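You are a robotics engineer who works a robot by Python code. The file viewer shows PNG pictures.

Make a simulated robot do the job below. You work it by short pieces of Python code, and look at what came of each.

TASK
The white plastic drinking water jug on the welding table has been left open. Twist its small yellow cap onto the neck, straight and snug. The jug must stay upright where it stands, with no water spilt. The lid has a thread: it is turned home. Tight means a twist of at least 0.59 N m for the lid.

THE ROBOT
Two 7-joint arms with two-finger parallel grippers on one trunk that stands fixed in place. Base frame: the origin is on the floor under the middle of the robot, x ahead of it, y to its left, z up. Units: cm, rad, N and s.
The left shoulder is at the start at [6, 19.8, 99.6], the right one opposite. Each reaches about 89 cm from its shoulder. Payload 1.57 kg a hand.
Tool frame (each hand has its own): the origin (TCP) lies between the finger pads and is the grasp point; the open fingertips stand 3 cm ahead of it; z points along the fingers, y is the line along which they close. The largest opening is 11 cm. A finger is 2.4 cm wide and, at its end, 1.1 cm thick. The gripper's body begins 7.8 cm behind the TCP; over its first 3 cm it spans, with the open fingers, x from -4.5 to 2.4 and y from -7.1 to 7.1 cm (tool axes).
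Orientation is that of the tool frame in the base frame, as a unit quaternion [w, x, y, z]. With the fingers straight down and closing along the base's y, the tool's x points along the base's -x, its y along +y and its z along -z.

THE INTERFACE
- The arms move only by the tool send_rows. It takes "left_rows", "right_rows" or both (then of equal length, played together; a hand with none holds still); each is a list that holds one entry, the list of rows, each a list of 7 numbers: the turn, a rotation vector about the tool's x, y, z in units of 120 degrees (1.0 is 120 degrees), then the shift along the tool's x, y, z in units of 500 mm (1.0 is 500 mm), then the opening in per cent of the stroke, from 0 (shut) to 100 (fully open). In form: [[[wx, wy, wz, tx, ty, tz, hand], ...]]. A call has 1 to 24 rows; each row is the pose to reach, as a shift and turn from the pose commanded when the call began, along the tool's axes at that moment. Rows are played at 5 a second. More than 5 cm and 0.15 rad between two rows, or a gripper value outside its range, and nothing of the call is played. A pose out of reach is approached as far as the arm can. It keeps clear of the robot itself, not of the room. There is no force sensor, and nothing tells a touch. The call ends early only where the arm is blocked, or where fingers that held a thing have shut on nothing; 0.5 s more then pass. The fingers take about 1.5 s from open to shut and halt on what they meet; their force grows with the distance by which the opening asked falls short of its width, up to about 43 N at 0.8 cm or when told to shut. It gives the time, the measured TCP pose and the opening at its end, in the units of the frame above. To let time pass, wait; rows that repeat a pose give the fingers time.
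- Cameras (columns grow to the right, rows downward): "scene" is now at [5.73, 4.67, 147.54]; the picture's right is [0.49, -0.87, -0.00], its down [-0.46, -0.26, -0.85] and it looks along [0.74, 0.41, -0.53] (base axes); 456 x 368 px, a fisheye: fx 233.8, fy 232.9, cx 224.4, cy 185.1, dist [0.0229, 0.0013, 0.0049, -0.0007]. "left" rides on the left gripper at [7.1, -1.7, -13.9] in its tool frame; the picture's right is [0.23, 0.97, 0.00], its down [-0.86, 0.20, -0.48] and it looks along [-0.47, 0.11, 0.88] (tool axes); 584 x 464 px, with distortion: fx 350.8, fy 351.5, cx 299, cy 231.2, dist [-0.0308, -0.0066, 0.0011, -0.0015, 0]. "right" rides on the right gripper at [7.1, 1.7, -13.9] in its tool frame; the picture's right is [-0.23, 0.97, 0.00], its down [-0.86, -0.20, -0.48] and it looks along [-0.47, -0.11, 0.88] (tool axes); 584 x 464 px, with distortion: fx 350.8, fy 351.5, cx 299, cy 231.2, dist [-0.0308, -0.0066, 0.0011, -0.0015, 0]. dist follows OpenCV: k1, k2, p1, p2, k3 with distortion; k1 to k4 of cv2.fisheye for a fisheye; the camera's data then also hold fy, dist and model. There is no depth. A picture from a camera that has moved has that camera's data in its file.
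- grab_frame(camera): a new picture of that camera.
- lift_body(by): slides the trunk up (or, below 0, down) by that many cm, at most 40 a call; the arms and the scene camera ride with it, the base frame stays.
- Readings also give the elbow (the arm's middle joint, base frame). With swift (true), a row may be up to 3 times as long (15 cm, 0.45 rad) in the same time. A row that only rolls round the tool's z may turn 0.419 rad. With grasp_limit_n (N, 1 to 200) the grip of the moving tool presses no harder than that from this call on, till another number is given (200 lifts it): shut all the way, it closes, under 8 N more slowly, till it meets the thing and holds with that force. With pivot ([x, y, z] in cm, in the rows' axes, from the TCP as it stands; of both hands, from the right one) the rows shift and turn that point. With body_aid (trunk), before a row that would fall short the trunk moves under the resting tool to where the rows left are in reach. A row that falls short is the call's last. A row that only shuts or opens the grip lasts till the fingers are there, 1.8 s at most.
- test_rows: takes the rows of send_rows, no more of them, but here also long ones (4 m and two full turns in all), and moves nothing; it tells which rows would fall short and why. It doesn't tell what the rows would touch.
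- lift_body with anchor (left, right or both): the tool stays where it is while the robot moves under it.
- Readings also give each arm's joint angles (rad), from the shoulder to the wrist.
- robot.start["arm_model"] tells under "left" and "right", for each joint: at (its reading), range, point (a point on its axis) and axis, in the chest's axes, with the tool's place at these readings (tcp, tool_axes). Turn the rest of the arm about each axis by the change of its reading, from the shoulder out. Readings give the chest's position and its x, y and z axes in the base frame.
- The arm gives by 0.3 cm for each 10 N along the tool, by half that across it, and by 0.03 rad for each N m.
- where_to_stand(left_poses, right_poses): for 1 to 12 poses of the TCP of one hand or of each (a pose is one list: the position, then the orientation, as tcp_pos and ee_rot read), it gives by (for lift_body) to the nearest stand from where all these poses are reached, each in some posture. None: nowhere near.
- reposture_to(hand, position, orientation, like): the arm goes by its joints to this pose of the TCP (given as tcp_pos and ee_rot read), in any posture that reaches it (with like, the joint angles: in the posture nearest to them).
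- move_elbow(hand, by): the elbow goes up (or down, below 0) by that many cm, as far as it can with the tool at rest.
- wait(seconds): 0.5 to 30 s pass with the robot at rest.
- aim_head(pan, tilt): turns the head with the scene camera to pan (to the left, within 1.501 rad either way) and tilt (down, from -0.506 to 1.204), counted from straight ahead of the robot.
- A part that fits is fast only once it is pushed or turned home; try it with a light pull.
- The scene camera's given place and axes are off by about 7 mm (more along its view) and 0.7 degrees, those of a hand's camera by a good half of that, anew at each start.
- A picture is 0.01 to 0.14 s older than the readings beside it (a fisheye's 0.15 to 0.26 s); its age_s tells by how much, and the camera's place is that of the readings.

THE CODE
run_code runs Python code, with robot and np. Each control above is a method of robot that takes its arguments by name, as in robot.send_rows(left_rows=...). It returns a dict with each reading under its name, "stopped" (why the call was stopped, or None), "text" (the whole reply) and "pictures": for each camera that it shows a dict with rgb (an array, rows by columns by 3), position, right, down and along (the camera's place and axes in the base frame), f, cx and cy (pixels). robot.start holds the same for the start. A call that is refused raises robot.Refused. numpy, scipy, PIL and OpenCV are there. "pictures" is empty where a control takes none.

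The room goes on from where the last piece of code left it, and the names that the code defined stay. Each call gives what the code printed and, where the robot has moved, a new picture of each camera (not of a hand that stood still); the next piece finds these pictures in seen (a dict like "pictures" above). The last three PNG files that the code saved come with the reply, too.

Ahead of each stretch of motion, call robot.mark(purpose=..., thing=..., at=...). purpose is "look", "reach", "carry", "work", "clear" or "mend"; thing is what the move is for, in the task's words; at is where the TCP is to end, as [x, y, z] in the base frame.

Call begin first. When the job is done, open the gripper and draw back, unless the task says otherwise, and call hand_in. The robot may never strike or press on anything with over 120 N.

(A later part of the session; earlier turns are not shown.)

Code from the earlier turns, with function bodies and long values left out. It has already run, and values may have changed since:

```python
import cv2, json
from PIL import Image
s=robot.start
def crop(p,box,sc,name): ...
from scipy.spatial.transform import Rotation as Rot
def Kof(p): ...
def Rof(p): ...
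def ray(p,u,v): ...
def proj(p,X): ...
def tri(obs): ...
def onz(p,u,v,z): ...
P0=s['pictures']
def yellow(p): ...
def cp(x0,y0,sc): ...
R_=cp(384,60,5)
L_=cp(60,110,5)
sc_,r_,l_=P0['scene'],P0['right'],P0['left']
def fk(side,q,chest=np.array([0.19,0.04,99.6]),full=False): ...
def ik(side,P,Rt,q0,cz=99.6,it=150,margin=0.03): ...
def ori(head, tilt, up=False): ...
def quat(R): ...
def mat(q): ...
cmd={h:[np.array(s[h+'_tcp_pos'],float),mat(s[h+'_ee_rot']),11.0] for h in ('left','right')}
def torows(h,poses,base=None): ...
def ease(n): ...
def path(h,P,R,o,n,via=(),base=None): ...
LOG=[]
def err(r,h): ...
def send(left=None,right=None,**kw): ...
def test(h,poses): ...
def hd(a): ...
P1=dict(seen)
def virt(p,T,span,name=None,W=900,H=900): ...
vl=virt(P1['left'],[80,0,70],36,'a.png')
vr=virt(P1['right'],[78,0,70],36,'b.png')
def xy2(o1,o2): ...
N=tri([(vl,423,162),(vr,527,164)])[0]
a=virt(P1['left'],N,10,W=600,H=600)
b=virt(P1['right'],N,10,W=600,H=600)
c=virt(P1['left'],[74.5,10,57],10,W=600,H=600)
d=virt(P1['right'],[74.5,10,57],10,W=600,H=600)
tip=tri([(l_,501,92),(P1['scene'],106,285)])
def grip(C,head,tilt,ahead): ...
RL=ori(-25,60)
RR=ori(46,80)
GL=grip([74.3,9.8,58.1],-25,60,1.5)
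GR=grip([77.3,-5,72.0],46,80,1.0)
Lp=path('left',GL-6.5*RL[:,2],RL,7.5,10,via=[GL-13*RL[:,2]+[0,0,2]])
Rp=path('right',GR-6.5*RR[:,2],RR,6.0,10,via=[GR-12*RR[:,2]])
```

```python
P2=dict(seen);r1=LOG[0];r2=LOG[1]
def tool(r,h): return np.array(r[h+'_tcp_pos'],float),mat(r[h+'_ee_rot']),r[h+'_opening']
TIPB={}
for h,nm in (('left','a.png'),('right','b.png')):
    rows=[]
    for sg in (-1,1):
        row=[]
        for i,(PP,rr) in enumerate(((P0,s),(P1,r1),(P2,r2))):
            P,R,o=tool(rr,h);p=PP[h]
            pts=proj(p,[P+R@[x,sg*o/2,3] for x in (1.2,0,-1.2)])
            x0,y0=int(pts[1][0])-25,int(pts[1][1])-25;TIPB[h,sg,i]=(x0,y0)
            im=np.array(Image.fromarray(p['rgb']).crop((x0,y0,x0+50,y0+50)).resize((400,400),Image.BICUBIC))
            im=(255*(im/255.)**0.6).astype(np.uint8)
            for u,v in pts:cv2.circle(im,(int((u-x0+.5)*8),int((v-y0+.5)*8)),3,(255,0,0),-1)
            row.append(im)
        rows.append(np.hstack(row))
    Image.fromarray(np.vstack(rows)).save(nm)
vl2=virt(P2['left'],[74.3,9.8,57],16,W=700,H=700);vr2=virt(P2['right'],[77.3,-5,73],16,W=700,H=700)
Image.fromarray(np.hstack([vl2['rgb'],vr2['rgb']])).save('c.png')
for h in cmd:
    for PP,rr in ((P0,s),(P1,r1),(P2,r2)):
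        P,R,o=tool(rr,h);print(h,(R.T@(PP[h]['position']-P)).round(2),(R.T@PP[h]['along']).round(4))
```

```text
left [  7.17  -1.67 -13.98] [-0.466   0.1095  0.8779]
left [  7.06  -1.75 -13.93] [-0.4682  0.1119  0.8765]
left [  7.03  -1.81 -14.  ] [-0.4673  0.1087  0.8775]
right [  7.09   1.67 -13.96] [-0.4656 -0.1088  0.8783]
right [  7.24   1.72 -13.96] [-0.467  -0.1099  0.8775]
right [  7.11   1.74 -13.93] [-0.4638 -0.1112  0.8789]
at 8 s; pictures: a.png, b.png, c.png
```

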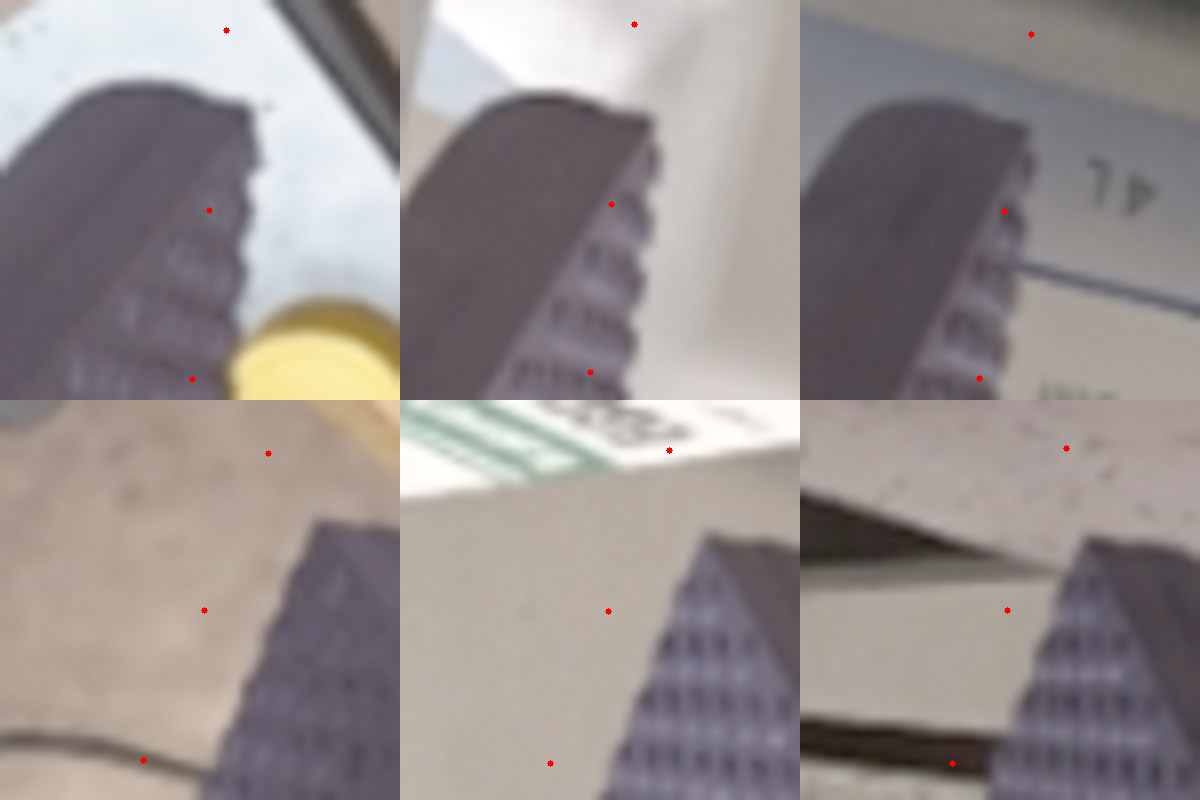

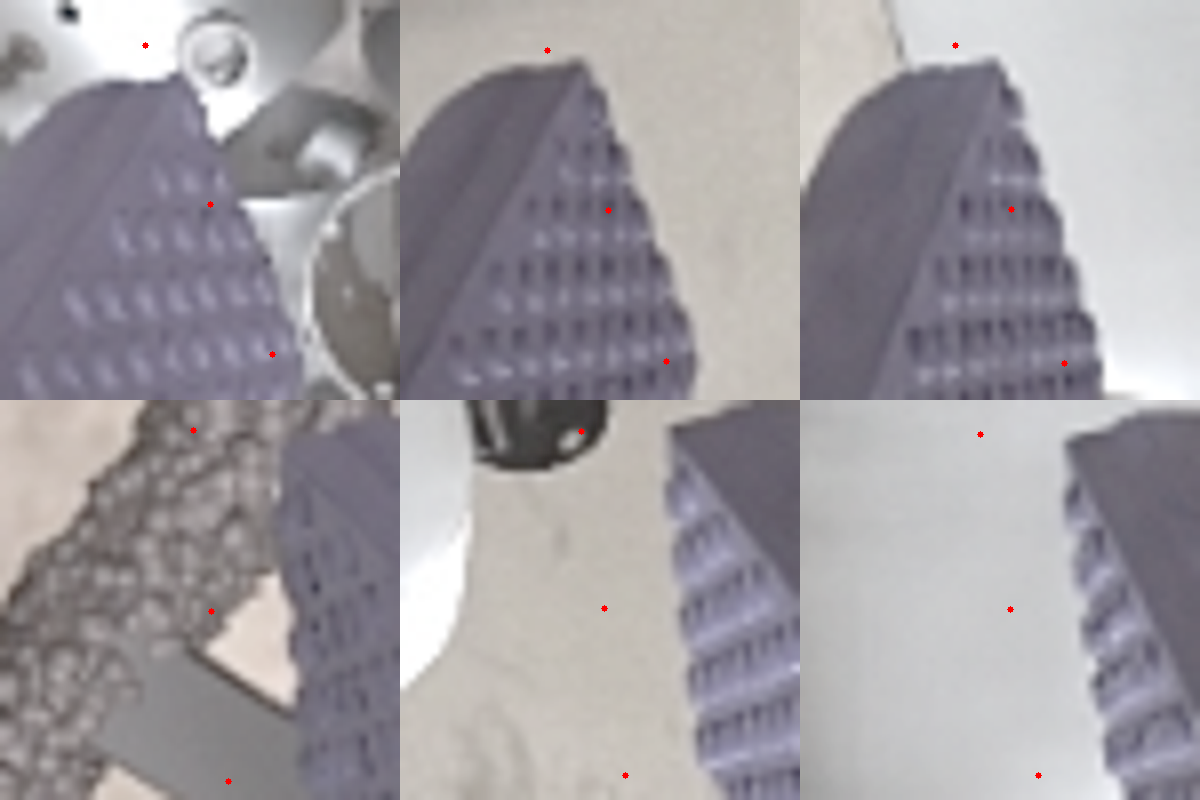

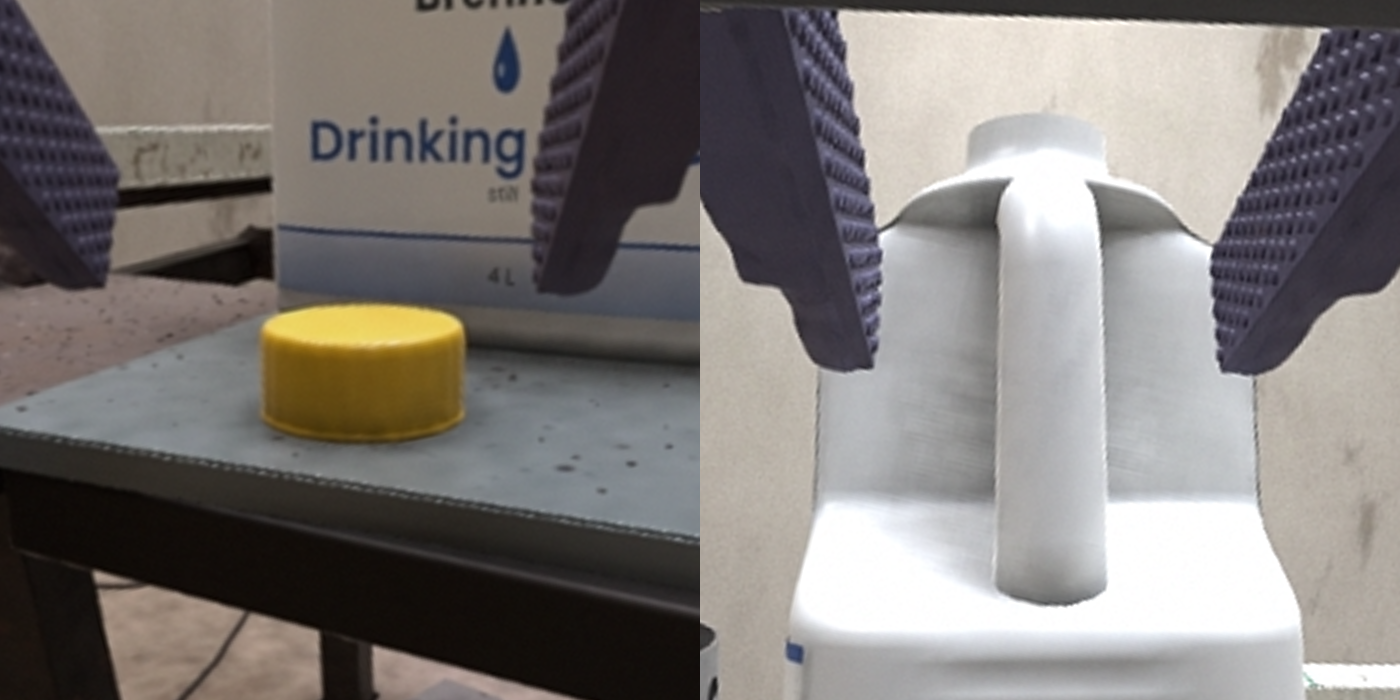

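```python
PIC={'l0':P0['left'],'l1':P1['left'],'l2':P2['left'],'r0':P0['right'],'r1':P1['right'],'r2':P2['right']}
RD={'l0':s,'l1':r1,'l2':r2,'r0':s,'r1':r1,'r2':r2}
V={}
def sheet(items,name,W=300,cols=4,pics=None,gam=1.0):
    ims=[]
    for n,k,X,span in items:
        v=virt((pics or PIC)[k],X,span,W=W,H=W);V[n,k]=v;im=(255*(v['rgb']/255.)**gam).astype(np.uint8)
        cv2.putText(im,n+' '+k,(4,14),0,0.5,(255,0,0),1);im[:,0]=0;im[0]=0;ims.append(im)
    while len(ims)%cols:ims.append(ims[0]*0)
    Image.fromarray(np.vstack([np.hstack(ims[i:i+cols]) for i in range(0,len(ims),cols)])).save(name)
c1=[64.06,5.57,55.2];c2=[83.5,-14.3,55];c3=[77.3,18.5,55.4]
e1=tri([(PIC['l1'],189,107),(PIC['r1'],345,76)])[0]
drop=tri([(PIC['l1'],267,103),(PIC['l2'],233,247)])[0];ll=tri([(vl,583,747),(PIC['l2'],146,170)])[0]
print(drop,ll)
sheet([('c1','l0',c1,5),('c1','r0',c1,5),('c1','l2',c1,3),('c2','l0',c2,5),('c2','r0',c2,5),('c2','r1',c2,5),('c2','l1',c2,5),('c3','l0',c3,5),('c3','r1',c3,5),('c3','l2',c3,4),('c3','r0',c3,5),('drop','l1',drop,4),('drop','l2',drop,4),('ll','l1',ll,4),('ll','l2',ll,4),('ul','l1',[75,-3.3,66],4),('ul','r1',[75,-3.3,66],4),('ul','r2',[75,-3.3,66],4)],'a.png',cols=5)
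C=[74.3,9.8,56.5]
sheet([('cap',k,C,8) for k in ('l0','l1','l2','r0','r1')],'b.png',W=480,cols=3)
sheet([('neck',k,N,8) for k in ('l1','r1','r2')],'c.png',W=480,cols=3,gam=1.5)
```

```text
[78.52  3.75 63.5 ] [73.65 -2.24 58.97]
at 8 s; pictures: a.png, b.png, c.png
```

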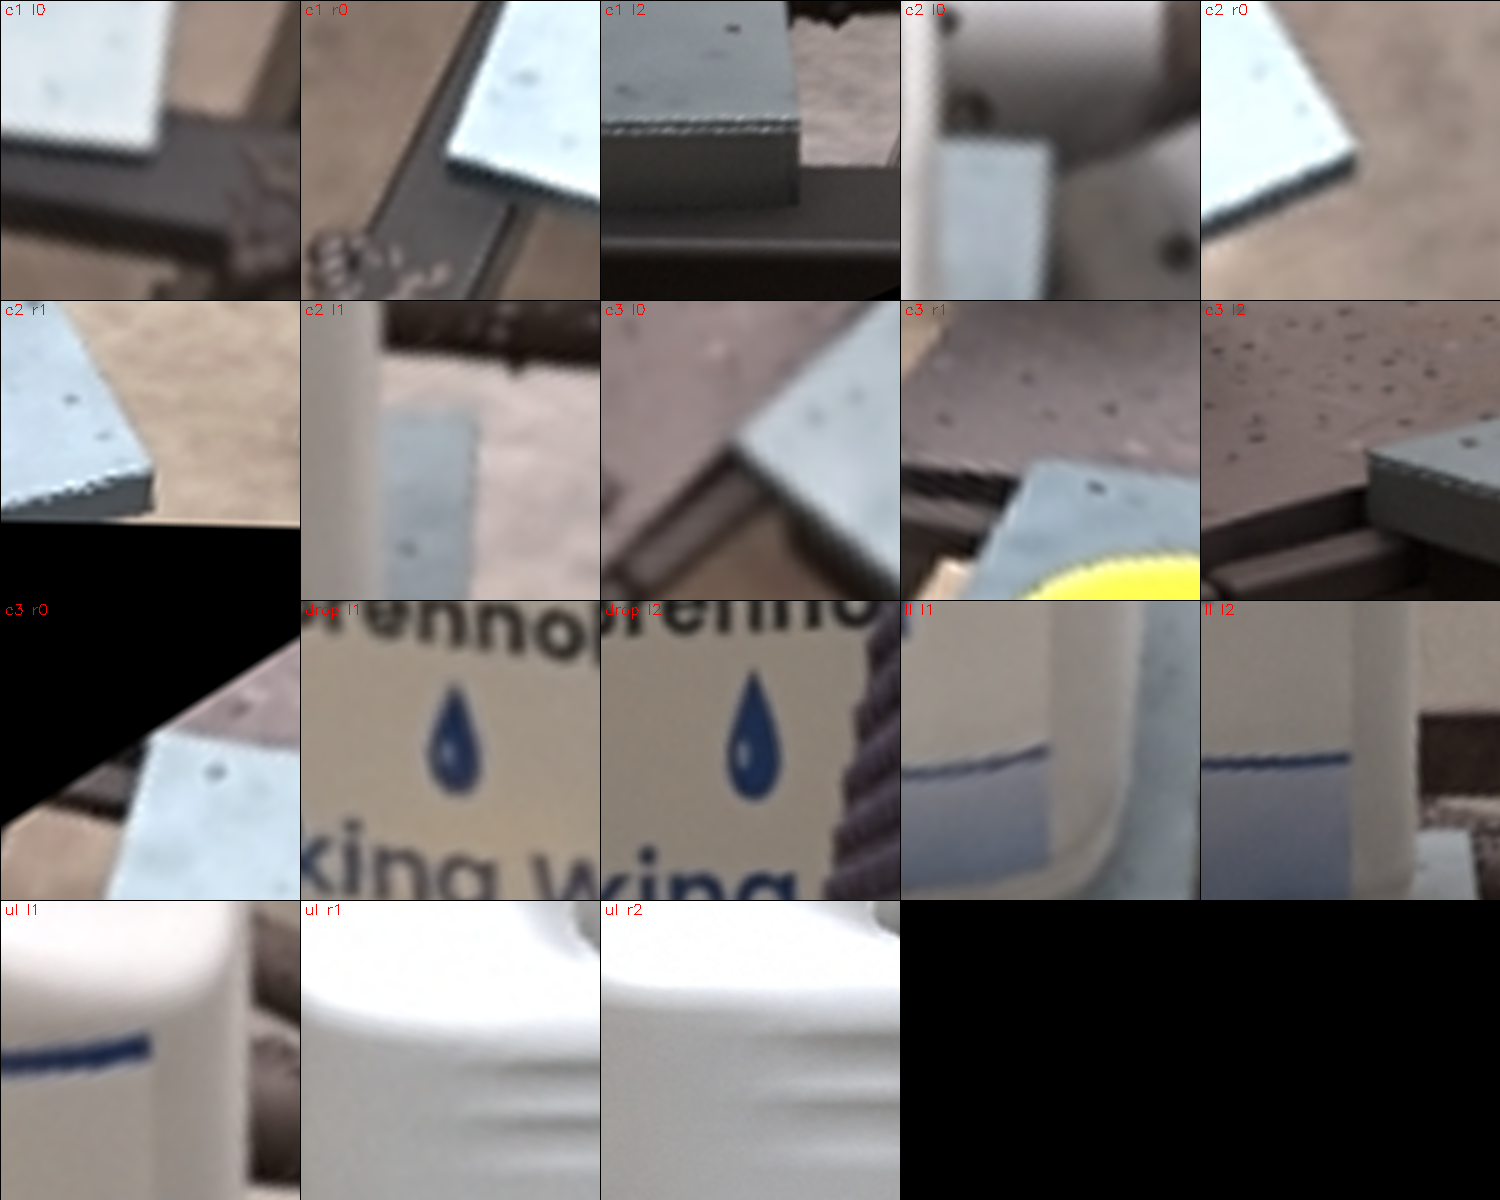

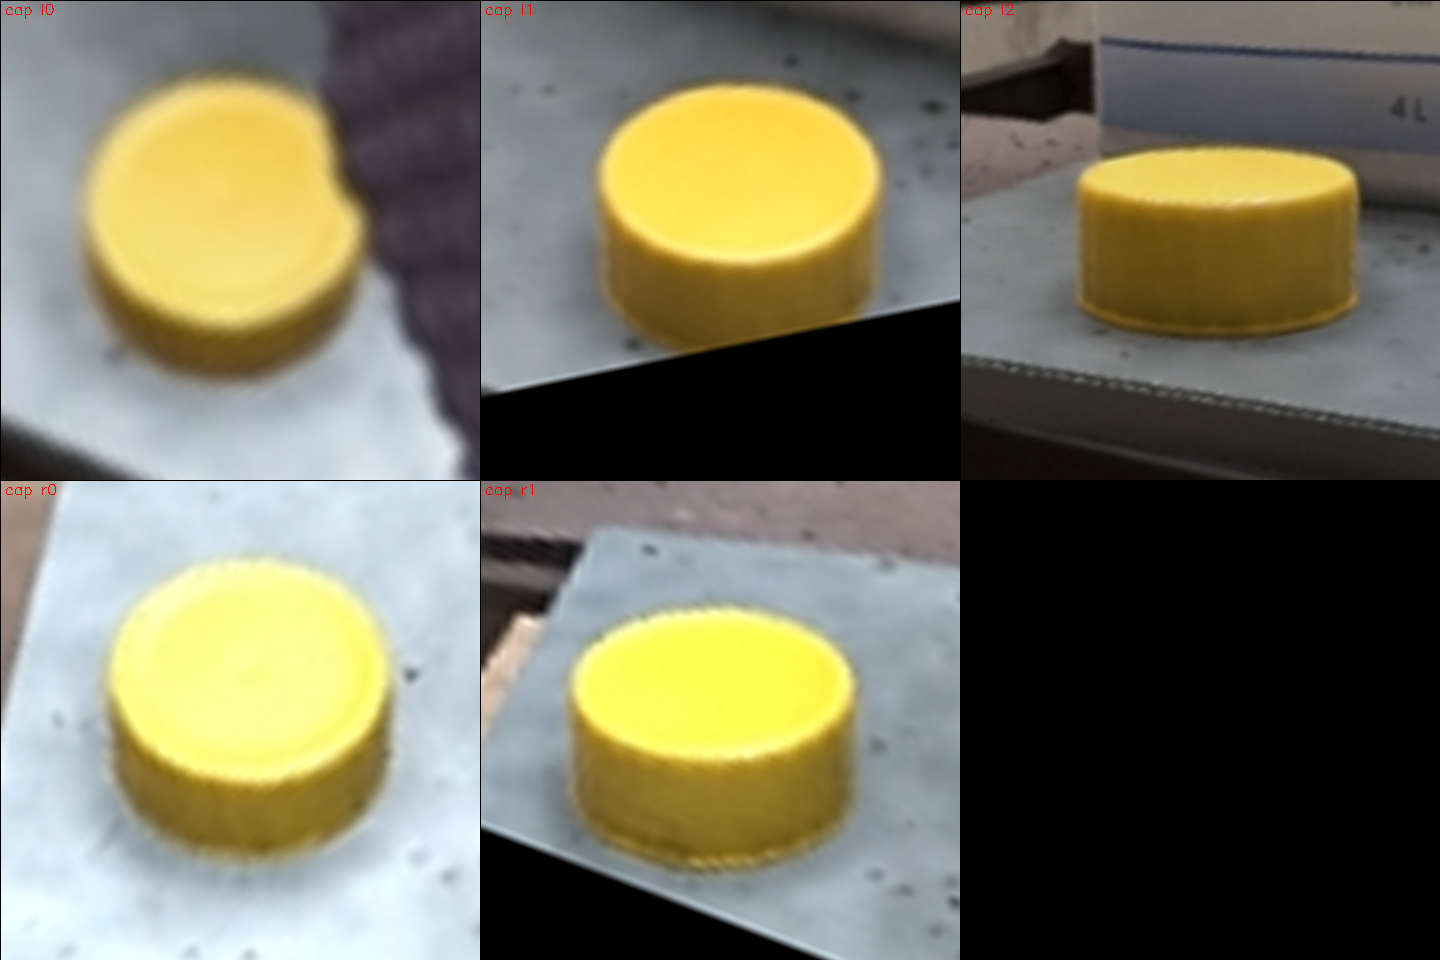

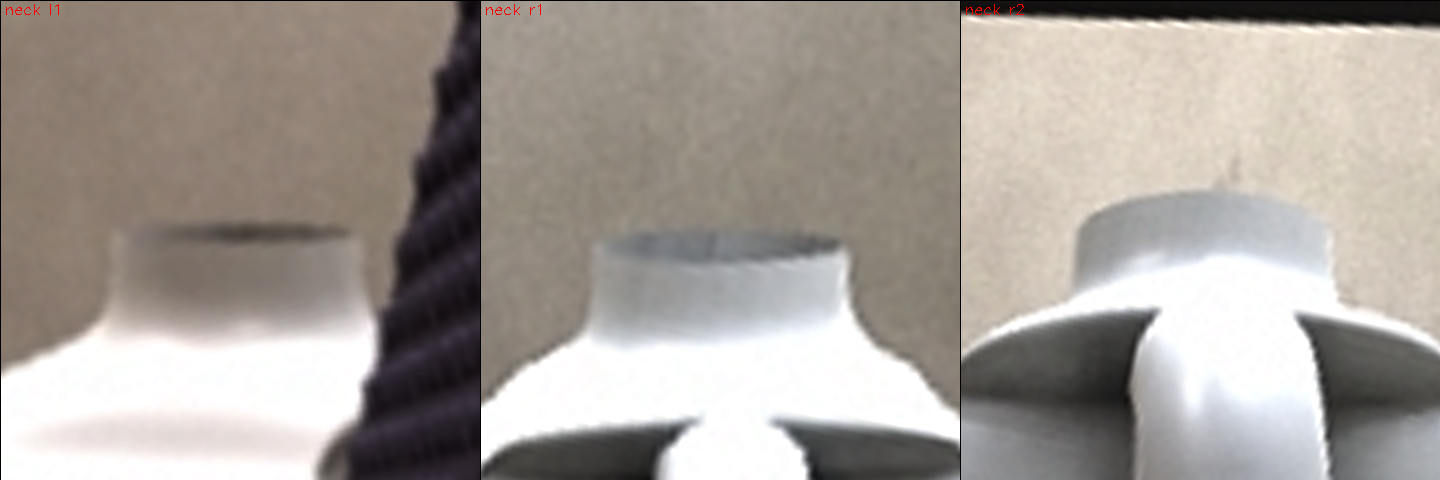

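```python
from scipy.optimize import least_squares
OBS=[]
def v2src(v,u,w):
    o,d=ray(v,u,w);return proj(v['src'],o+d)[0]
def add(n,tile,**kw):
    for k,uv in kw.items():OBS.append((n,k,v2src(V[tile,k],*uv)))
add('c1','c1',l0=(160,149),r0=(146,153),l2=(199,122))
add('c2','c2',l0=(155,140),r0=(158,150),r1=(152,168),l1=(178,113))
add('c3','c3',l0=(135,140),r1=(135,159),l2=(168,153))
add('d3','c3',l0=(213,117),r1=(197,187),l2=(269,142),r0=(216,171))
add('d2','c2',r0=(60,70),r1=(71,99),l1=(107,248))
add('drop','drop',l1=(154,197),l2=(153,201))
add('ll','ll',l1=(150,150),l2=(151,158))
add('cap','cap',l0=(225,202),l1=(259,172),l2=(258,174),r0=(249,189),r1=(233,200))
add('neck','neck',l1=(236,232),r1=(240,246),r2=(244,238))
TIPO=[]
for h,sg,l in (('left',-1,[(247,104),(252,115),(228,122)]),('left',1,[(318,121),(308,135),(288,138)]),('right',-1,[(180,73),(182,60),(196,60)]),('right',1,[(283,52),(269,28),(266,40)])):
    for i,uv in enumerate(l):TIPO.append((h[0],sg,(s,r1,r2)[i][h+'_opening'],np.array(cp(*TIPB[h,sg,i],8)(*uv))))
SCR={'l':[(103.5,305.5),(211,324.5),(449,364),(534.5,377)],'r':[(77.5,367.5),(166,353),(418,309.5),(531.5,288.5)]}
HN={'l':'left','r':'right'}
def withpose(p,o,R):
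    q=dict(p);q.update(position=o,right=R[:,0],down=R[:,1],along=R[:,2]);return q
NOM={}
for h in 'lr':
    ks=[k for k in PIC if k[0]==h]
    NOM[h]=withpose(PIC[h+'0'],np.array([7.1,-1.7 if h=='l' else 1.7,-13.94]),Rot.from_matrix([tool(RD[k],HN[h])[1].T@Rof(PIC[k]) for k in ks]).mean().as_matrix())
def adj(p,e):
    R=Rof(p);return withpose(p,p['position']+R@e[:3],R@Rot.from_rotvec(e[3:]).as_matrix())
def BA():
    global MT,CAM,PT
    names=sorted({o[0] for o in OBS});ks=list(PIC)
    X0=[tri([(PIC[k],*uv) for n,k,uv in OBS if n==m])[0] for m in names]
    x0=np.r_[np.zeros(12+6*len(ks)),[0.9,0.1,3,2.4,-8.5,2.5,4.5],np.ravel(X0)]
    def un(x):
        mt={'l':x[:6],'r':x[6:12]};pe=x[12:12+6*len(ks)].reshape(-1,6);g=x[12+6*len(ks):][:7]
        return mt,pe,g,dict(zip(names,x[19+6*len(ks):].reshape(-1,3))),{k:adj(PIC[k],mt[k[0]]+pe[i]) for i,k in enumerate(ks)}
    def f(x):
        mt,pe,g,X,cam=un(x);r=[(proj(cam[k],X[n])[0]-uv)/0.5 for n,k,uv in OBS]
        tc={h:adj(NOM[h],mt[h]) for h in 'lr'}
        r+=[(proj(tc[h],[g[0],sg*(o/2+g[1]),g[2]])[0]-uv)/0.7 for h,sg,o,uv in TIPO]
        r+=[((proj(tc[h],[[g[3],y,g[4]] for y in(-g[6],-g[5],g[5],g[6])])-SCR[h])/1.0).ravel() for h in 'lr']
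        r+=[mt[h]/np.r_[[.3]*3,[.006]*3] for h in 'lr']+[(pe/np.r_[[.05]*3,[.0015]*3]).ravel(),[(g[2]-3)/.1]]
        return np.concatenate(r)
    so=least_squares(f,x0,x_scale='jac');MT,pe,g,PT,CAM=un(so.x)
    sd=np.sqrt(np.diag(np.linalg.inv(so.jac.T@so.jac)))
    print('cost',so.cost,len(so.fun)-len(x0),'g',g.round(2));print({h:MT[h].round(4) for h in MT})
    for n,d in zip(names,sd[19+6*len(ks):].reshape(-1,3)):print(n,PT[n].round(2),d.round(2))
    print([(OBS[i][:2],round(float(v),1)) for i,v in enumerate(np.linalg.norm(so.fun[:2*len(OBS)].reshape(-1,2),axis=1)*.5) if v>0.9])
BA()
print('handle',xy2((CAM['l1'],*v2src(vl,592,400)),(CAM['r2'],*v2src(vr2,351,400))),xy2((CAM['l1'],*v2src(vl,592,400)),(CAM['r1'],*v2src(vr,533,450))))
```

```text
cost 245.0405739136456 65 g [ 1.33  0.14  2.95  2.37 -8.61  2.64  4.8 ]
{'l': array([-2.486e-01, -6.433e-01, -3.420e-01, -4.600e-03,  3.500e-03,
        1.000e-04]), 'r': array([-0.2371, -0.1804, -0.034 ,  0.0035, -0.0101,  0.004 ])}
c1 [63.58  4.95 54.91] [0.1  0.07 0.15]
c2 [ 83.21 -15.08  54.72] [0.11 0.07 0.18]
c3 [77.41 18.27 54.78] [0.12 0.08 0.16]
cap [74.35  9.31 57.09] [0.09 0.06 0.15]
d2 [ 83.91 -13.06  54.12] [0.12 0.08 0.19]
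d3 [77.75 16.89 54.85] [0.11 0.08 0.16]
drop [78.33  3.65 62.4 ] [0.16 0.1  0.15]
ll [73.72 -2.56 58.38] [0.15 0.13 0.16]
neck [82.55 -0.45 80.56] [0.09 0.07 0.13]
[(('c2', 'r0'), 1.2), (('c2', 'r1'), 2.5), (('c2', 'l1'), 3.9), (('d2', 'r0'), 2.2), (('d2', 'r1'), 4.4), (('d2', 'l1'), 7.3), (('cap', 'l1'), 1.2), (('neck', 'l1'), 1.3), (('neck', 'r1'), 1.4)]
handle (array([77.54, -5.34, 71.49]), array([77.54, -5.34, 71.47])) (array([77.59, -5.38, 71.48]), array([77.59, -5.38, 71.13]))
at 8 s; pictures: none, as the robot has not moved
```

```python
OBS=[o for o in OBS if o[:2]!=('d2','l1')]
BA()
print('handle',xy2((CAM['l1'],*v2src(vl,592,400)),(CAM['r2'],*v2src(vr2,351,400))),xy2((CAM['l1'],*v2src(vl,592,400)),(CAM['r1'],*v2src(vr,533,450))))
```

```text
cost 8.57435247601066 63 g [ 0.94  0.13  2.96  2.12 -8.78  2.54  4.63]
{'l': array([-0.1911, -0.2006, -0.1323,  0.0025, -0.0047,  0.0037]), 'r': array([-0.2467,  0.1946,  0.1827,  0.0053, -0.0047, -0.0011])}
c1 [63.68  4.8  55.18] [0.1  0.07 0.15]
c2 [ 82.96 -15.09  55.28] [0.11 0.07 0.18]
c3 [77.31 18.03 55.17] [0.12 0.08 0.16]
cap [74.3   9.17 57.39] [0.09 0.06 0.15]
d2 [ 83.95 -13.14  55.36] [0.26 0.13 0.31]
d3 [77.66 16.67 55.23] [0.11 0.08 0.16]
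drop [78.05  3.54 62.63] [0.16 0.1  0.15]
ll [73.38 -2.51 58.65] [0.15 0.13 0.16]
neck [82.18 -0.61 80.77] [0.09 0.07 0.13]
[]
handle (array([77.29, -5.52, 71.59]), array([77.29, -5.52, 71.82])) (array([77.34, -5.56, 71.57]), array([77.34, -5.56, 71.66]))
at 8 s; pictures: none, as the robot has not moved
```

```python
GL=grip([74.3,9.17,58.0],-25,60,1.45)
Lp=path('left',GL+[0.1,-0.03,0],RL,6.4,6)
robot.mark(purpose="reach",thing="yellow cap",at=list(GL))
Lp.append((Lp[-1][0],RL,0))
r3=send(Lp,grasp_limit_n=25)
```

```text
t 10.6 stopped None chest [0.2, -0.01, 99.49]
left [72.97, 9.73, 58.09] 4.7 err [-0.12 -0.02  0.09] [ 0.0018 -0.0007 -0.0026] [0.51, 1.503, 0.469, 1.276, -0.565, -0.361, -0.661]
right [72.0, -10.5, 73.24] 5.97 err [-0.16 -0.18  0.11] [-0.0029 -0.0006 -0.0037] [0.967, 1.621, 1.112, 1.372, 0.122, 0.29, -2.054]
at 11 s; pictures: scene, left
```

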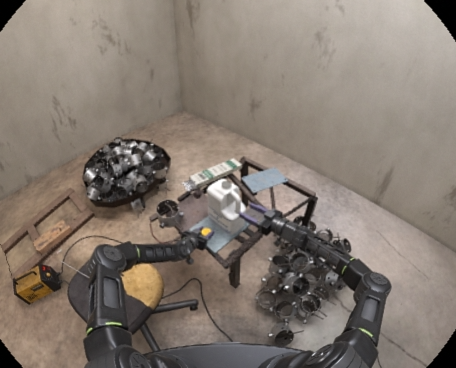

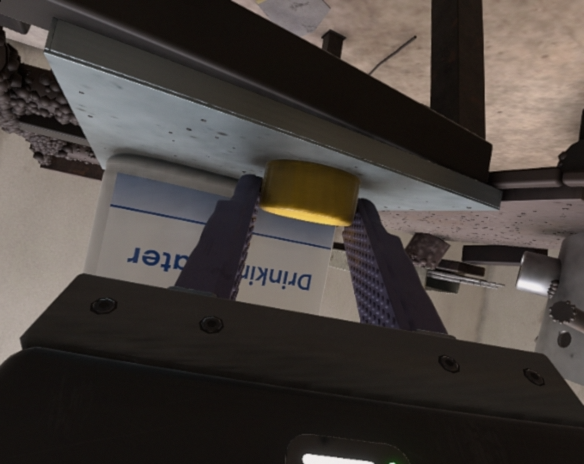

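```python
PIC['l3']=seen['left'];RD['l3']=r3
def cal(p,h): return adj(p,MT[h])
def circ(C,r,n=[0,0,1],k=60):
    n=np.array(n,float);n/=np.linalg.norm(n);a=np.cross(n,[0,1,0.01]);a/=np.linalg.norm(a);b=np.cross(n,a);t=np.linspace(0,2*np.pi,k)[:,None]
    return np.array(C)+r*(np.cos(t)*a+np.sin(t)*b)
def draw(v,pts,col=(255,0,0)):
    for u,w in proj(v,pts):cv2.circle(v['rgb'],(int(round(u)),int(round(w))),1,col,-1)
v=virt(cal(PIC['l3'],'l'),[74.3,9.17,56.5],9)
v['rgb']=(255*(v['rgb']/255.)**0.7).astype(np.uint8)
draw(v,circ(PT['cap'],2.35));draw(v,circ([*PT['cap'][:2],55.2],2.35))
Image.fromarray(v['rgb']).save('a.png')
sheet([('c1','l3',PT['c1'],3),('c3','l3',PT['c3'],4),('ll','l3',PT['ll'],4)],'b.png',cols=3)
```

```text
at 11 s; pictures: a.png, b.png
```

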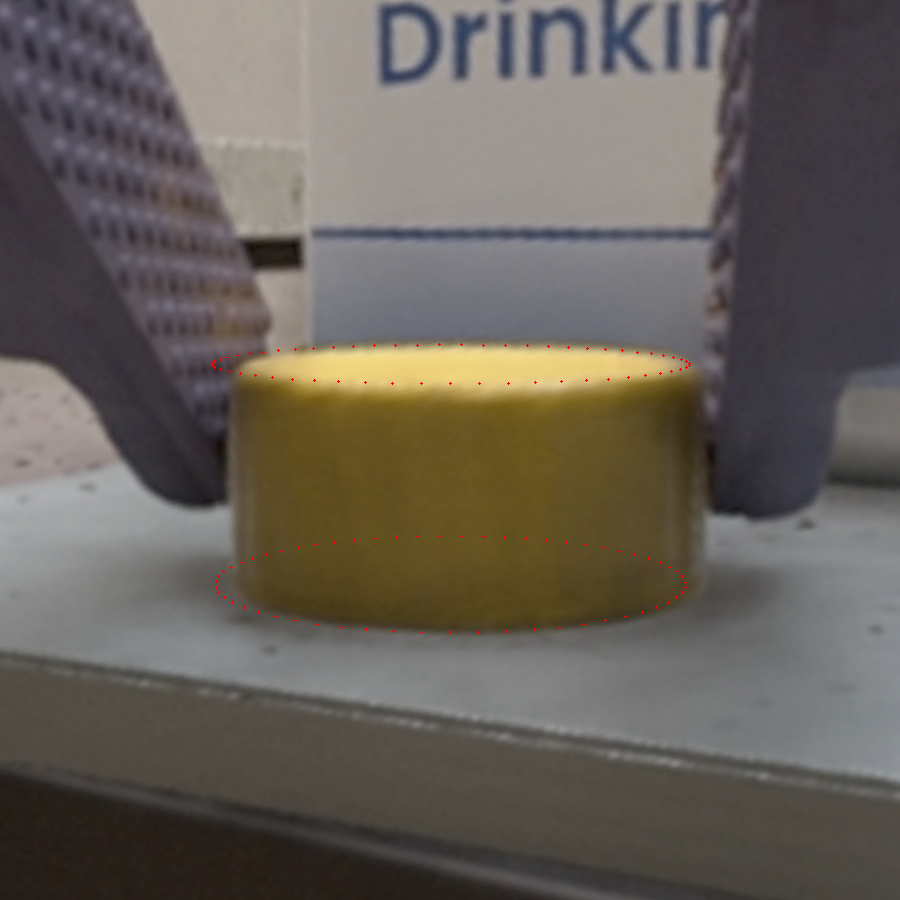

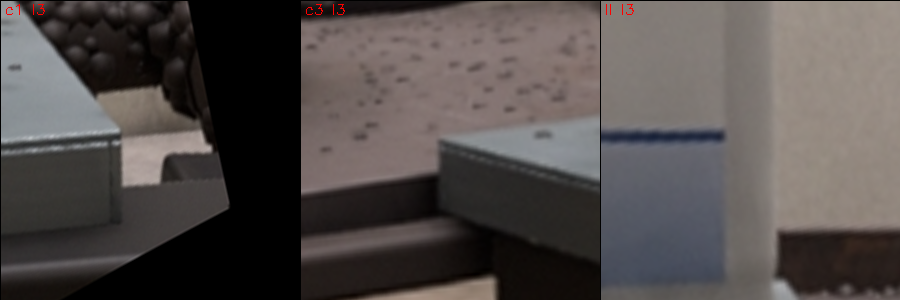

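```python
add('c1','c1',l3=(120,132));add('c3','c3',l3=(139,140));add('d3','c3',l3=(243,134));add('ll','ll',l3=(124,136))
BA()
P,R,_=tool(r3,'left')
capB=np.array([*PT['cap'][:2],55.2]);ct=R.T@(capB-P);print('cap bottom in tool',ct);ct[1]=0
NK=PT['neck'].copy()
def cappose(B,head,o=0,tilt=60):
    R=ori(head,tilt);return (np.array(B,float)-R@ct,R,o)
T=cappose(NK+[0,0,1.0],24)
Lp=path('left',*T,16,via=[[71.5,11,78],[72,8,90]])
print(np.array([p+R@ct for p,R,o in Lp]).round(1))
test('left',Lp)
robot.mark(purpose="carry",thing="yellow cap",at=list(T[0]))
r4=send(Lp)
PIC['l4']=robot.grab_frame(camera='left')['pictures']['left'];PIC['r4']=robot.grab_frame(camera='right')['pictures']['right']
sheet([('neck',k,NK+[0,0,.8],8) for k in('l4','r4')],'a.png',W=720,cols=2)
```

```text
cost 9.45739162449665 71 g [ 0.95  0.14  2.95  2.12 -8.8   2.55  4.64]
{'l': array([-0.1914, -0.1982, -0.1681,  0.0027, -0.0046,  0.0038]), 'r': array([-0.2418,  0.1979,  0.1486,  0.0055, -0.0052, -0.0011])}
c1 [63.66  4.78 55.17] [0.1  0.07 0.14]
c2 [ 82.95 -15.12  55.26] [0.1  0.07 0.18]
c3 [77.32 18.02 55.13] [0.11 0.07 0.15]
cap [74.29  9.15 57.36] [0.09 0.05 0.14]
d2 [ 83.95 -13.17  55.33] [0.26 0.13 0.3 ]
d3 [77.67 16.65 55.19] [0.1  0.07 0.15]
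drop [78.05  3.52 62.61] [0.15 0.1  0.14]
ll [73.37 -2.54 58.62] [0.12 0.11 0.14]
neck [82.18 -0.63 80.76] [0.08 0.07 0.13]
[]
cap bottom in tool [1.7809348  0.03279727 2.69492895]
[[74.3  9.3 56.8]
 [74.1  9.4 59.1]
 [74.   9.5 62. ]
 [73.9  9.6 65.2]
 [73.8  9.5 68.6]
 [73.9  9.3 72. ]
 [74.1  8.9 75.2]
 [74.5  8.2 77.9]
 [75.1  7.3 80.1]
 [76.   6.2 81.7]
 [77.   4.9 82.6]
 [78.2  3.6 83. ]
 [79.4  2.3 83. ]
 [80.5  1.1 82.6]
 [81.5  0.1 82.2]
 [82.2 -0.6 81.8]]
every row is in reach
t 14.3 stopped None chest [0.21, -0.14, 99.55]
left [80.87, -1.44, 84.9] 4.7 err [ 0.01 -0.22  0.25] [ 0.0032 -0.0011 -0.0009] [-0.347, 1.426, 0.304, 0.693, 1.347, -1.03, -1.511]
right [71.99, -10.53, 73.25] 5.97 err [-0.17 -0.21  0.12] [-0.0008 -0.001   0.0007] [0.967, 1.62, 1.112, 1.372, 0.122, 0.288, -2.054]
at 14 s; pictures: scene, left, a.png
```

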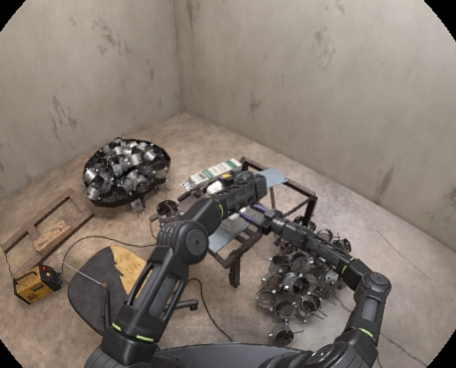

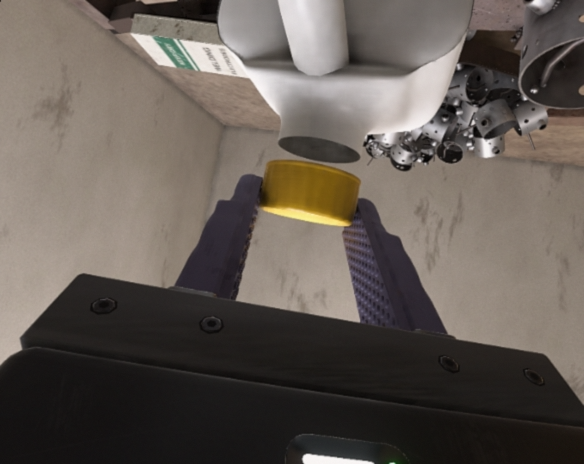

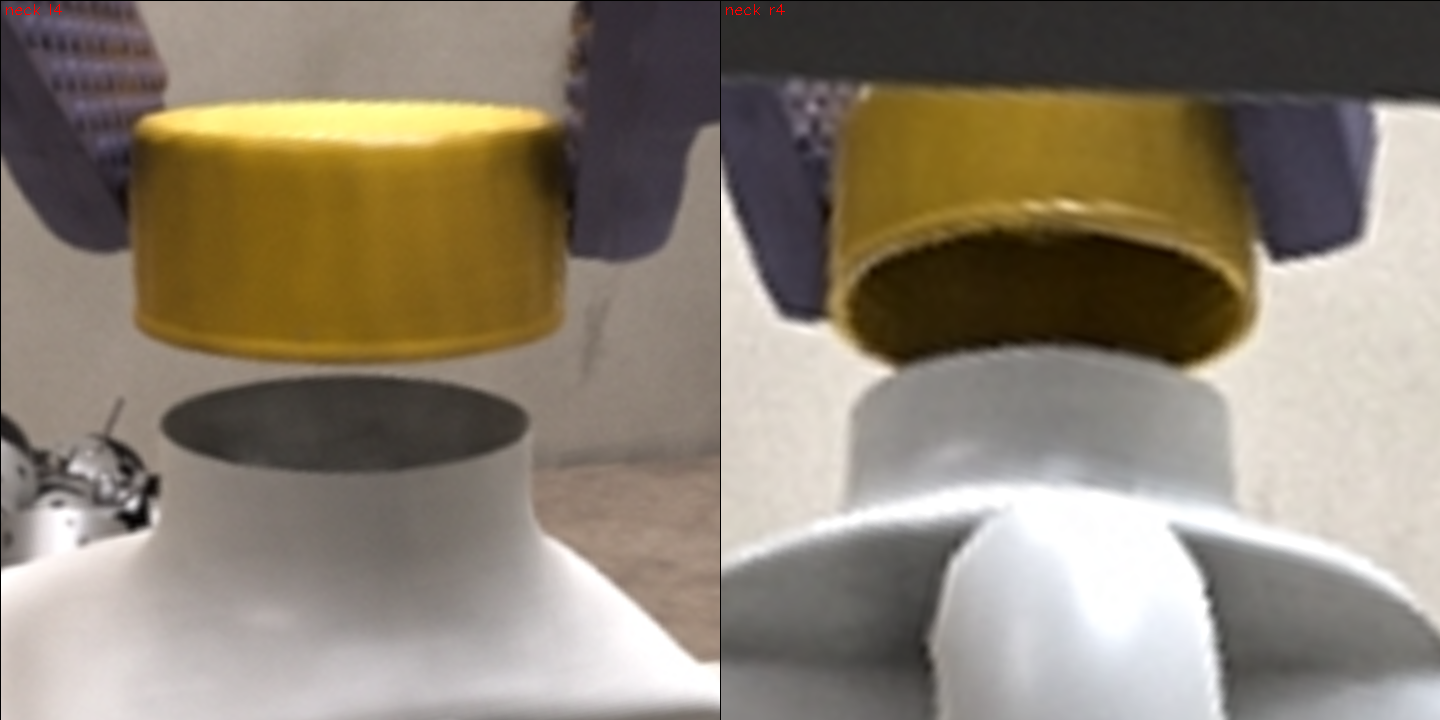

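```python
add('neck','neck',l4=(345,417))
OBS.append(('neck','r4',[o[2] for o in OBS if o[:2]==('neck','r2')][0]))
BA()
def fitcirc(obs,C0,r0,rfix=None):
    def f(x):
        out=[]
        for k,tile,pts in obs:
            c=proj(CAM[k],circ(x[:3],rfix or x[3],k=721))
            for uv in pts:
                q=v2src(V[tile,k],*uv);i=np.argmin(np.linalg.norm(c[:-1]-q,axis=1));t=c[i+1]-c[i];t/=np.linalg.norm(t);d=q-c[i];out.append(t[0]*d[1]-t[1]*d[0])
        return np.r_[out,1e-3*(x[3]-r0)]
    so=least_squares(f,np.r_[C0,r0],diff_step=1e-5);return so.x.round(2),so.fun.round(1)
print(fitcirc([('l4','neck',[(160,423),(530,424),(345,376),(345,472),(230,462),(460,462),(230,386),(460,386)]),('r4','neck',[(131,420),(509,415),(320,343),(200,360),(440,359)])],NK,2.07))
print(fitcirc([('l4','neck',[(133,318),(566,320),(350,361),(220,351),(480,353)]),('r4','neck',[(109,303),(539,300),(325,213),(160,360),(490,357)])],NK+[0,0,1.2],2.38))
P,R,_=tool(r4,'left');print('kin cap bottom',P+R@ct,'cmd',cmd['left'][0]+cmd['left'][1]@ct)
c3_=CAM['l3'];c4_=CAM['l4'];cb=Rof(c3_).T@(np.array([74.29,9.15,55.16])+0.17*np.array([-0.42,-0.9,0])-c3_['position']);print('via cam',Rof(c4_)@cb+c4_['position'])
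```

```text
cost 10.873247238176177 75 g [ 0.94  0.13  2.94  2.12 -8.79  2.54  4.62]
{'l': array([-0.1809, -0.1897, -0.1352,  0.0028, -0.0053,  0.0044]), 'r': array([-0.236 ,  0.2079,  0.1824,  0.0059, -0.0057, -0.0005])}
c1 [63.68  4.77 55.16] [0.09 0.07 0.14]
c2 [ 82.94 -15.14  55.25] [0.1  0.06 0.17]
c3 [77.35 18.   55.14] [0.11 0.06 0.14]
cap [74.31  9.13 57.36] [0.09 0.05 0.14]
d2 [ 83.95 -13.19  55.32] [0.26 0.13 0.3 ]
d3 [77.69 16.63 55.2 ] [0.1  0.06 0.14]
drop [78.06  3.5  62.61] [0.15 0.09 0.14]
ll [73.38 -2.55 58.61] [0.12 0.11 0.13]
neck [82.19 -0.71 80.73] [0.07 0.06 0.13]
[]
(array([82.16, -0.71, 80.72,  2.06]), array([-0.3,  0.6, -0.1, -0.2, -0.4,  0.2,  0.1, -0.1, -0.8,  0.8,  0.1,
        0. ,  0.3, -0. ]))
(array([82.04, -0.86, 81.97,  2.36]), array([-0.4,  0.4, -0.1, -0.6,  0.3, -0.7,  0.5,  0.2, -0.6,  0.3, -0. ]))
kin cap bottom [82.19226196 -0.84501821 82.0134812 ] cmd [82.18079833 -0.63297029 81.75843256]
via cam [82.21114969 -0.81354652 81.859333  ]
at 14 s; pictures: none, as the robot has not moved
```

```python
H=np.mean([xy2((CAM['l1'],*v2src(vl,592,400)),(CAM[k],*v2src(vr2,351,400)))[0] for k in('r2','r4')],axis=0);print(H)
GR=grip([H[0],H[1],71.8],46,80,0.6)
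Rp=path('right',GR,RR,4.0,6);Rp.append((GR,RR,0))
test('right',Rp)
robot.mark(purpose="reach",thing="jug handle",at=list(GR))
r5=send(right=Rp,grasp_limit_n=30)
PIC['l5']=robot.grab_frame(camera='left')['pictures']['left']
sheet([('neck',k,NK+[0,0,.8],8) for k in('l4','l5')],'a.png',W=720,cols=2,pics={'l4':PIC['l4'],'l5':dict(PIC['l4'],rgb=PIC['l5']['rgb'])})
```

```text
[77.295 -5.585 71.56 ]
every row is in reach
t 17.4 stopped None chest [0.22, -0.12, 99.55]
left [80.88, -1.49, 84.9] 4.7 err [ 0.02 -0.27  0.25] [ 0.0032 -0.0011 -0.0009] [-0.347, 1.424, 0.304, 0.695, 1.347, -1.03, -1.511]
right [76.76, -6.12, 71.9] 2.41 err [-0.12 -0.1   0.1 ] [ 0.0011  0.0011 -0.0027] [0.749, 1.719, 1.129, 1.084, 0.12, 0.339, -2.04]
at 17 s; pictures: scene, right, a.png
```

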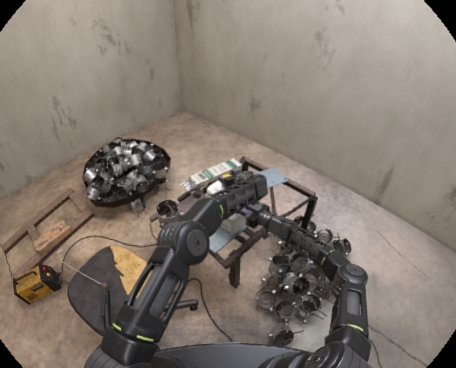

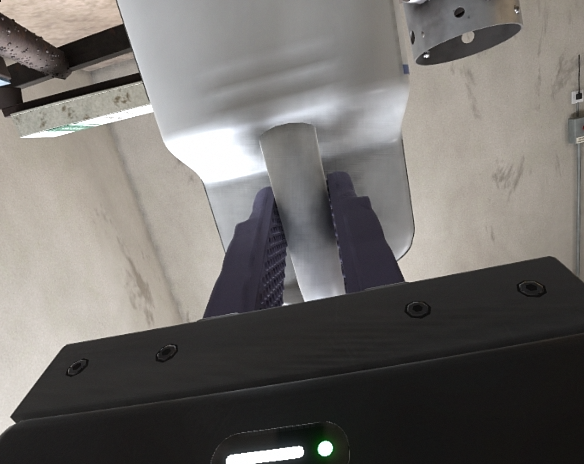

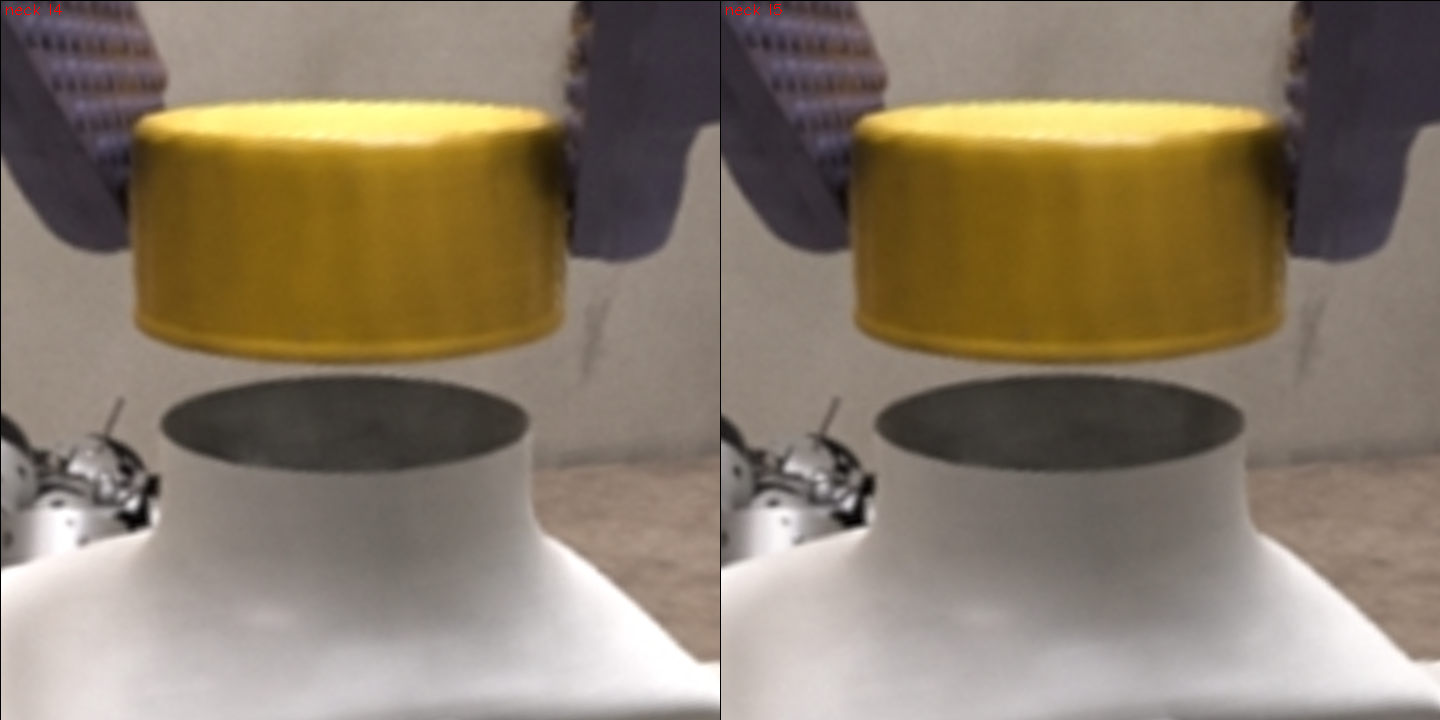

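```python
NK=np.array([82.15,-0.66,80.72])
Bc=np.array([82.18,-0.47,79.55])
T=cappose(Bc,24)
Lp=path('left',*T,6,via=[T[0]+[0,0,1.4],T[0]+[0,0,.7]])
robot.mark(purpose="carry",thing="yellow cap",at=list(T[0]))
r6=send(Lp)
def show(r,name='a.png'):
    p=robot.grab_frame(camera='left')['pictures']['left'];P,R,_=tool(r,'left');print('cap bottom by arm',(P+R@ct).round(2))
    v=virt(cal(p,'l'),NK+[0,0,-.5],9,name);return p
p6=show(r6)
```

```text
t 18.9 stopped None chest [0.18, -0.11, 99.55]
left [81.01, -1.17, 83.09] 4.7 err [ 0.15 -0.11  0.65] [-0.0028 -0.0125  0.0015] [-0.339, 1.452, 0.29, 0.691, 1.321, -1.009, -1.466]
right [76.76, -6.12, 71.9] 2.41 err [-0.12 -0.1   0.1 ] [-0.0007  0.002  -0.0008] [0.745, 1.719, 1.126, 1.079, 0.119, 0.342, -2.037]
cap bottom by arm [82.36 -0.59 80.22]
at 19 s; pictures: scene, left, a.png
```

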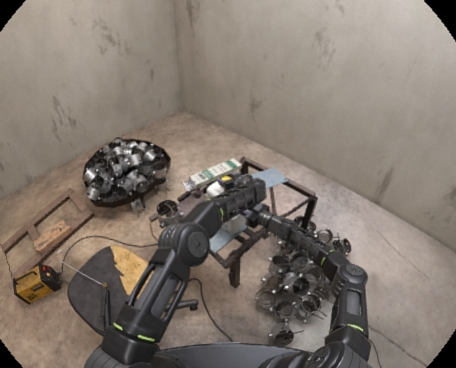

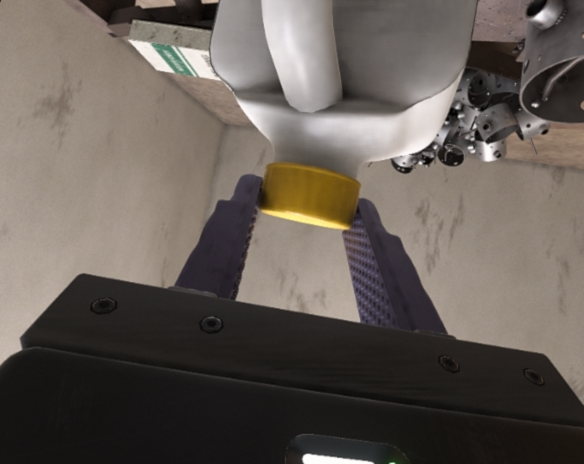

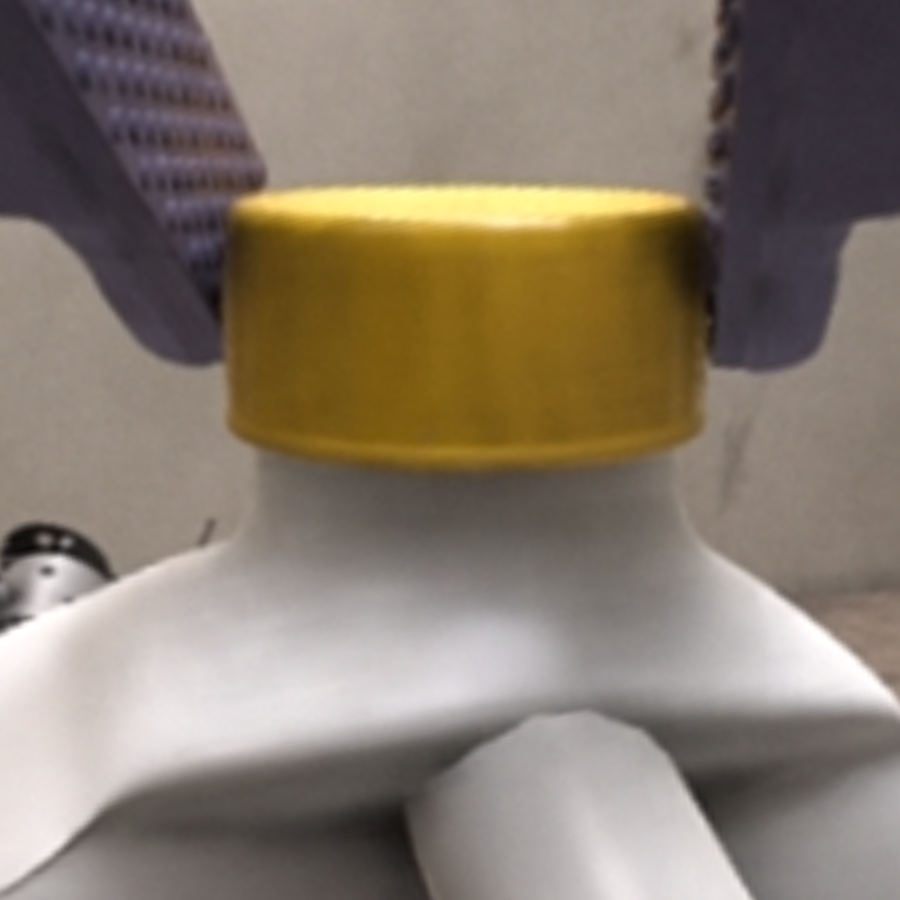

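```python
def axis_cmd(a): 
    w=(24-a)/79;return np.array([82.14,-0.50])*(1-w)+np.array([82.18,-0.62])*w
def stroke(a0,a1,z0,z1,n,o0=0,o1=0):
    out=[]
    for t in ease(n):
        a=a0+(a1-a0)*t;out.append(cappose([*axis_cmd(a),z0+(z1-z0)*t],a,o0+(o1-o0)*t))
    return out
Lp=stroke(24,-54,79.7,79.75,13)
test('left',Lp)
robot.mark(purpose="work",thing="yellow cap",at=list(Lp[-1][0]))
r7=send(Lp,grasp_limit_n=40);p7=show(r7)
```

```text
every row is in reach
t 21.8 stopped None chest [0.29, -0.04, 99.64]
left [81.39, 0.35, 83.03] 4.65 err [ 0.06 -0.2   0.39] [-0.0138 -0.0005  0.0055] [0.089, 1.3, 0.284, 0.696, 0.496, 0.66, -1.456]
right [76.76, -6.12, 71.9] 2.41 err [-0.12 -0.1   0.1 ] [-0.005   0.005  -0.0002] [0.745, 1.712, 1.122, 1.086, 0.12, 0.335, -2.033]
cap bottom by arm [82.25 -0.85 80.16]
at 22 s; pictures: scene, left, a.png
```

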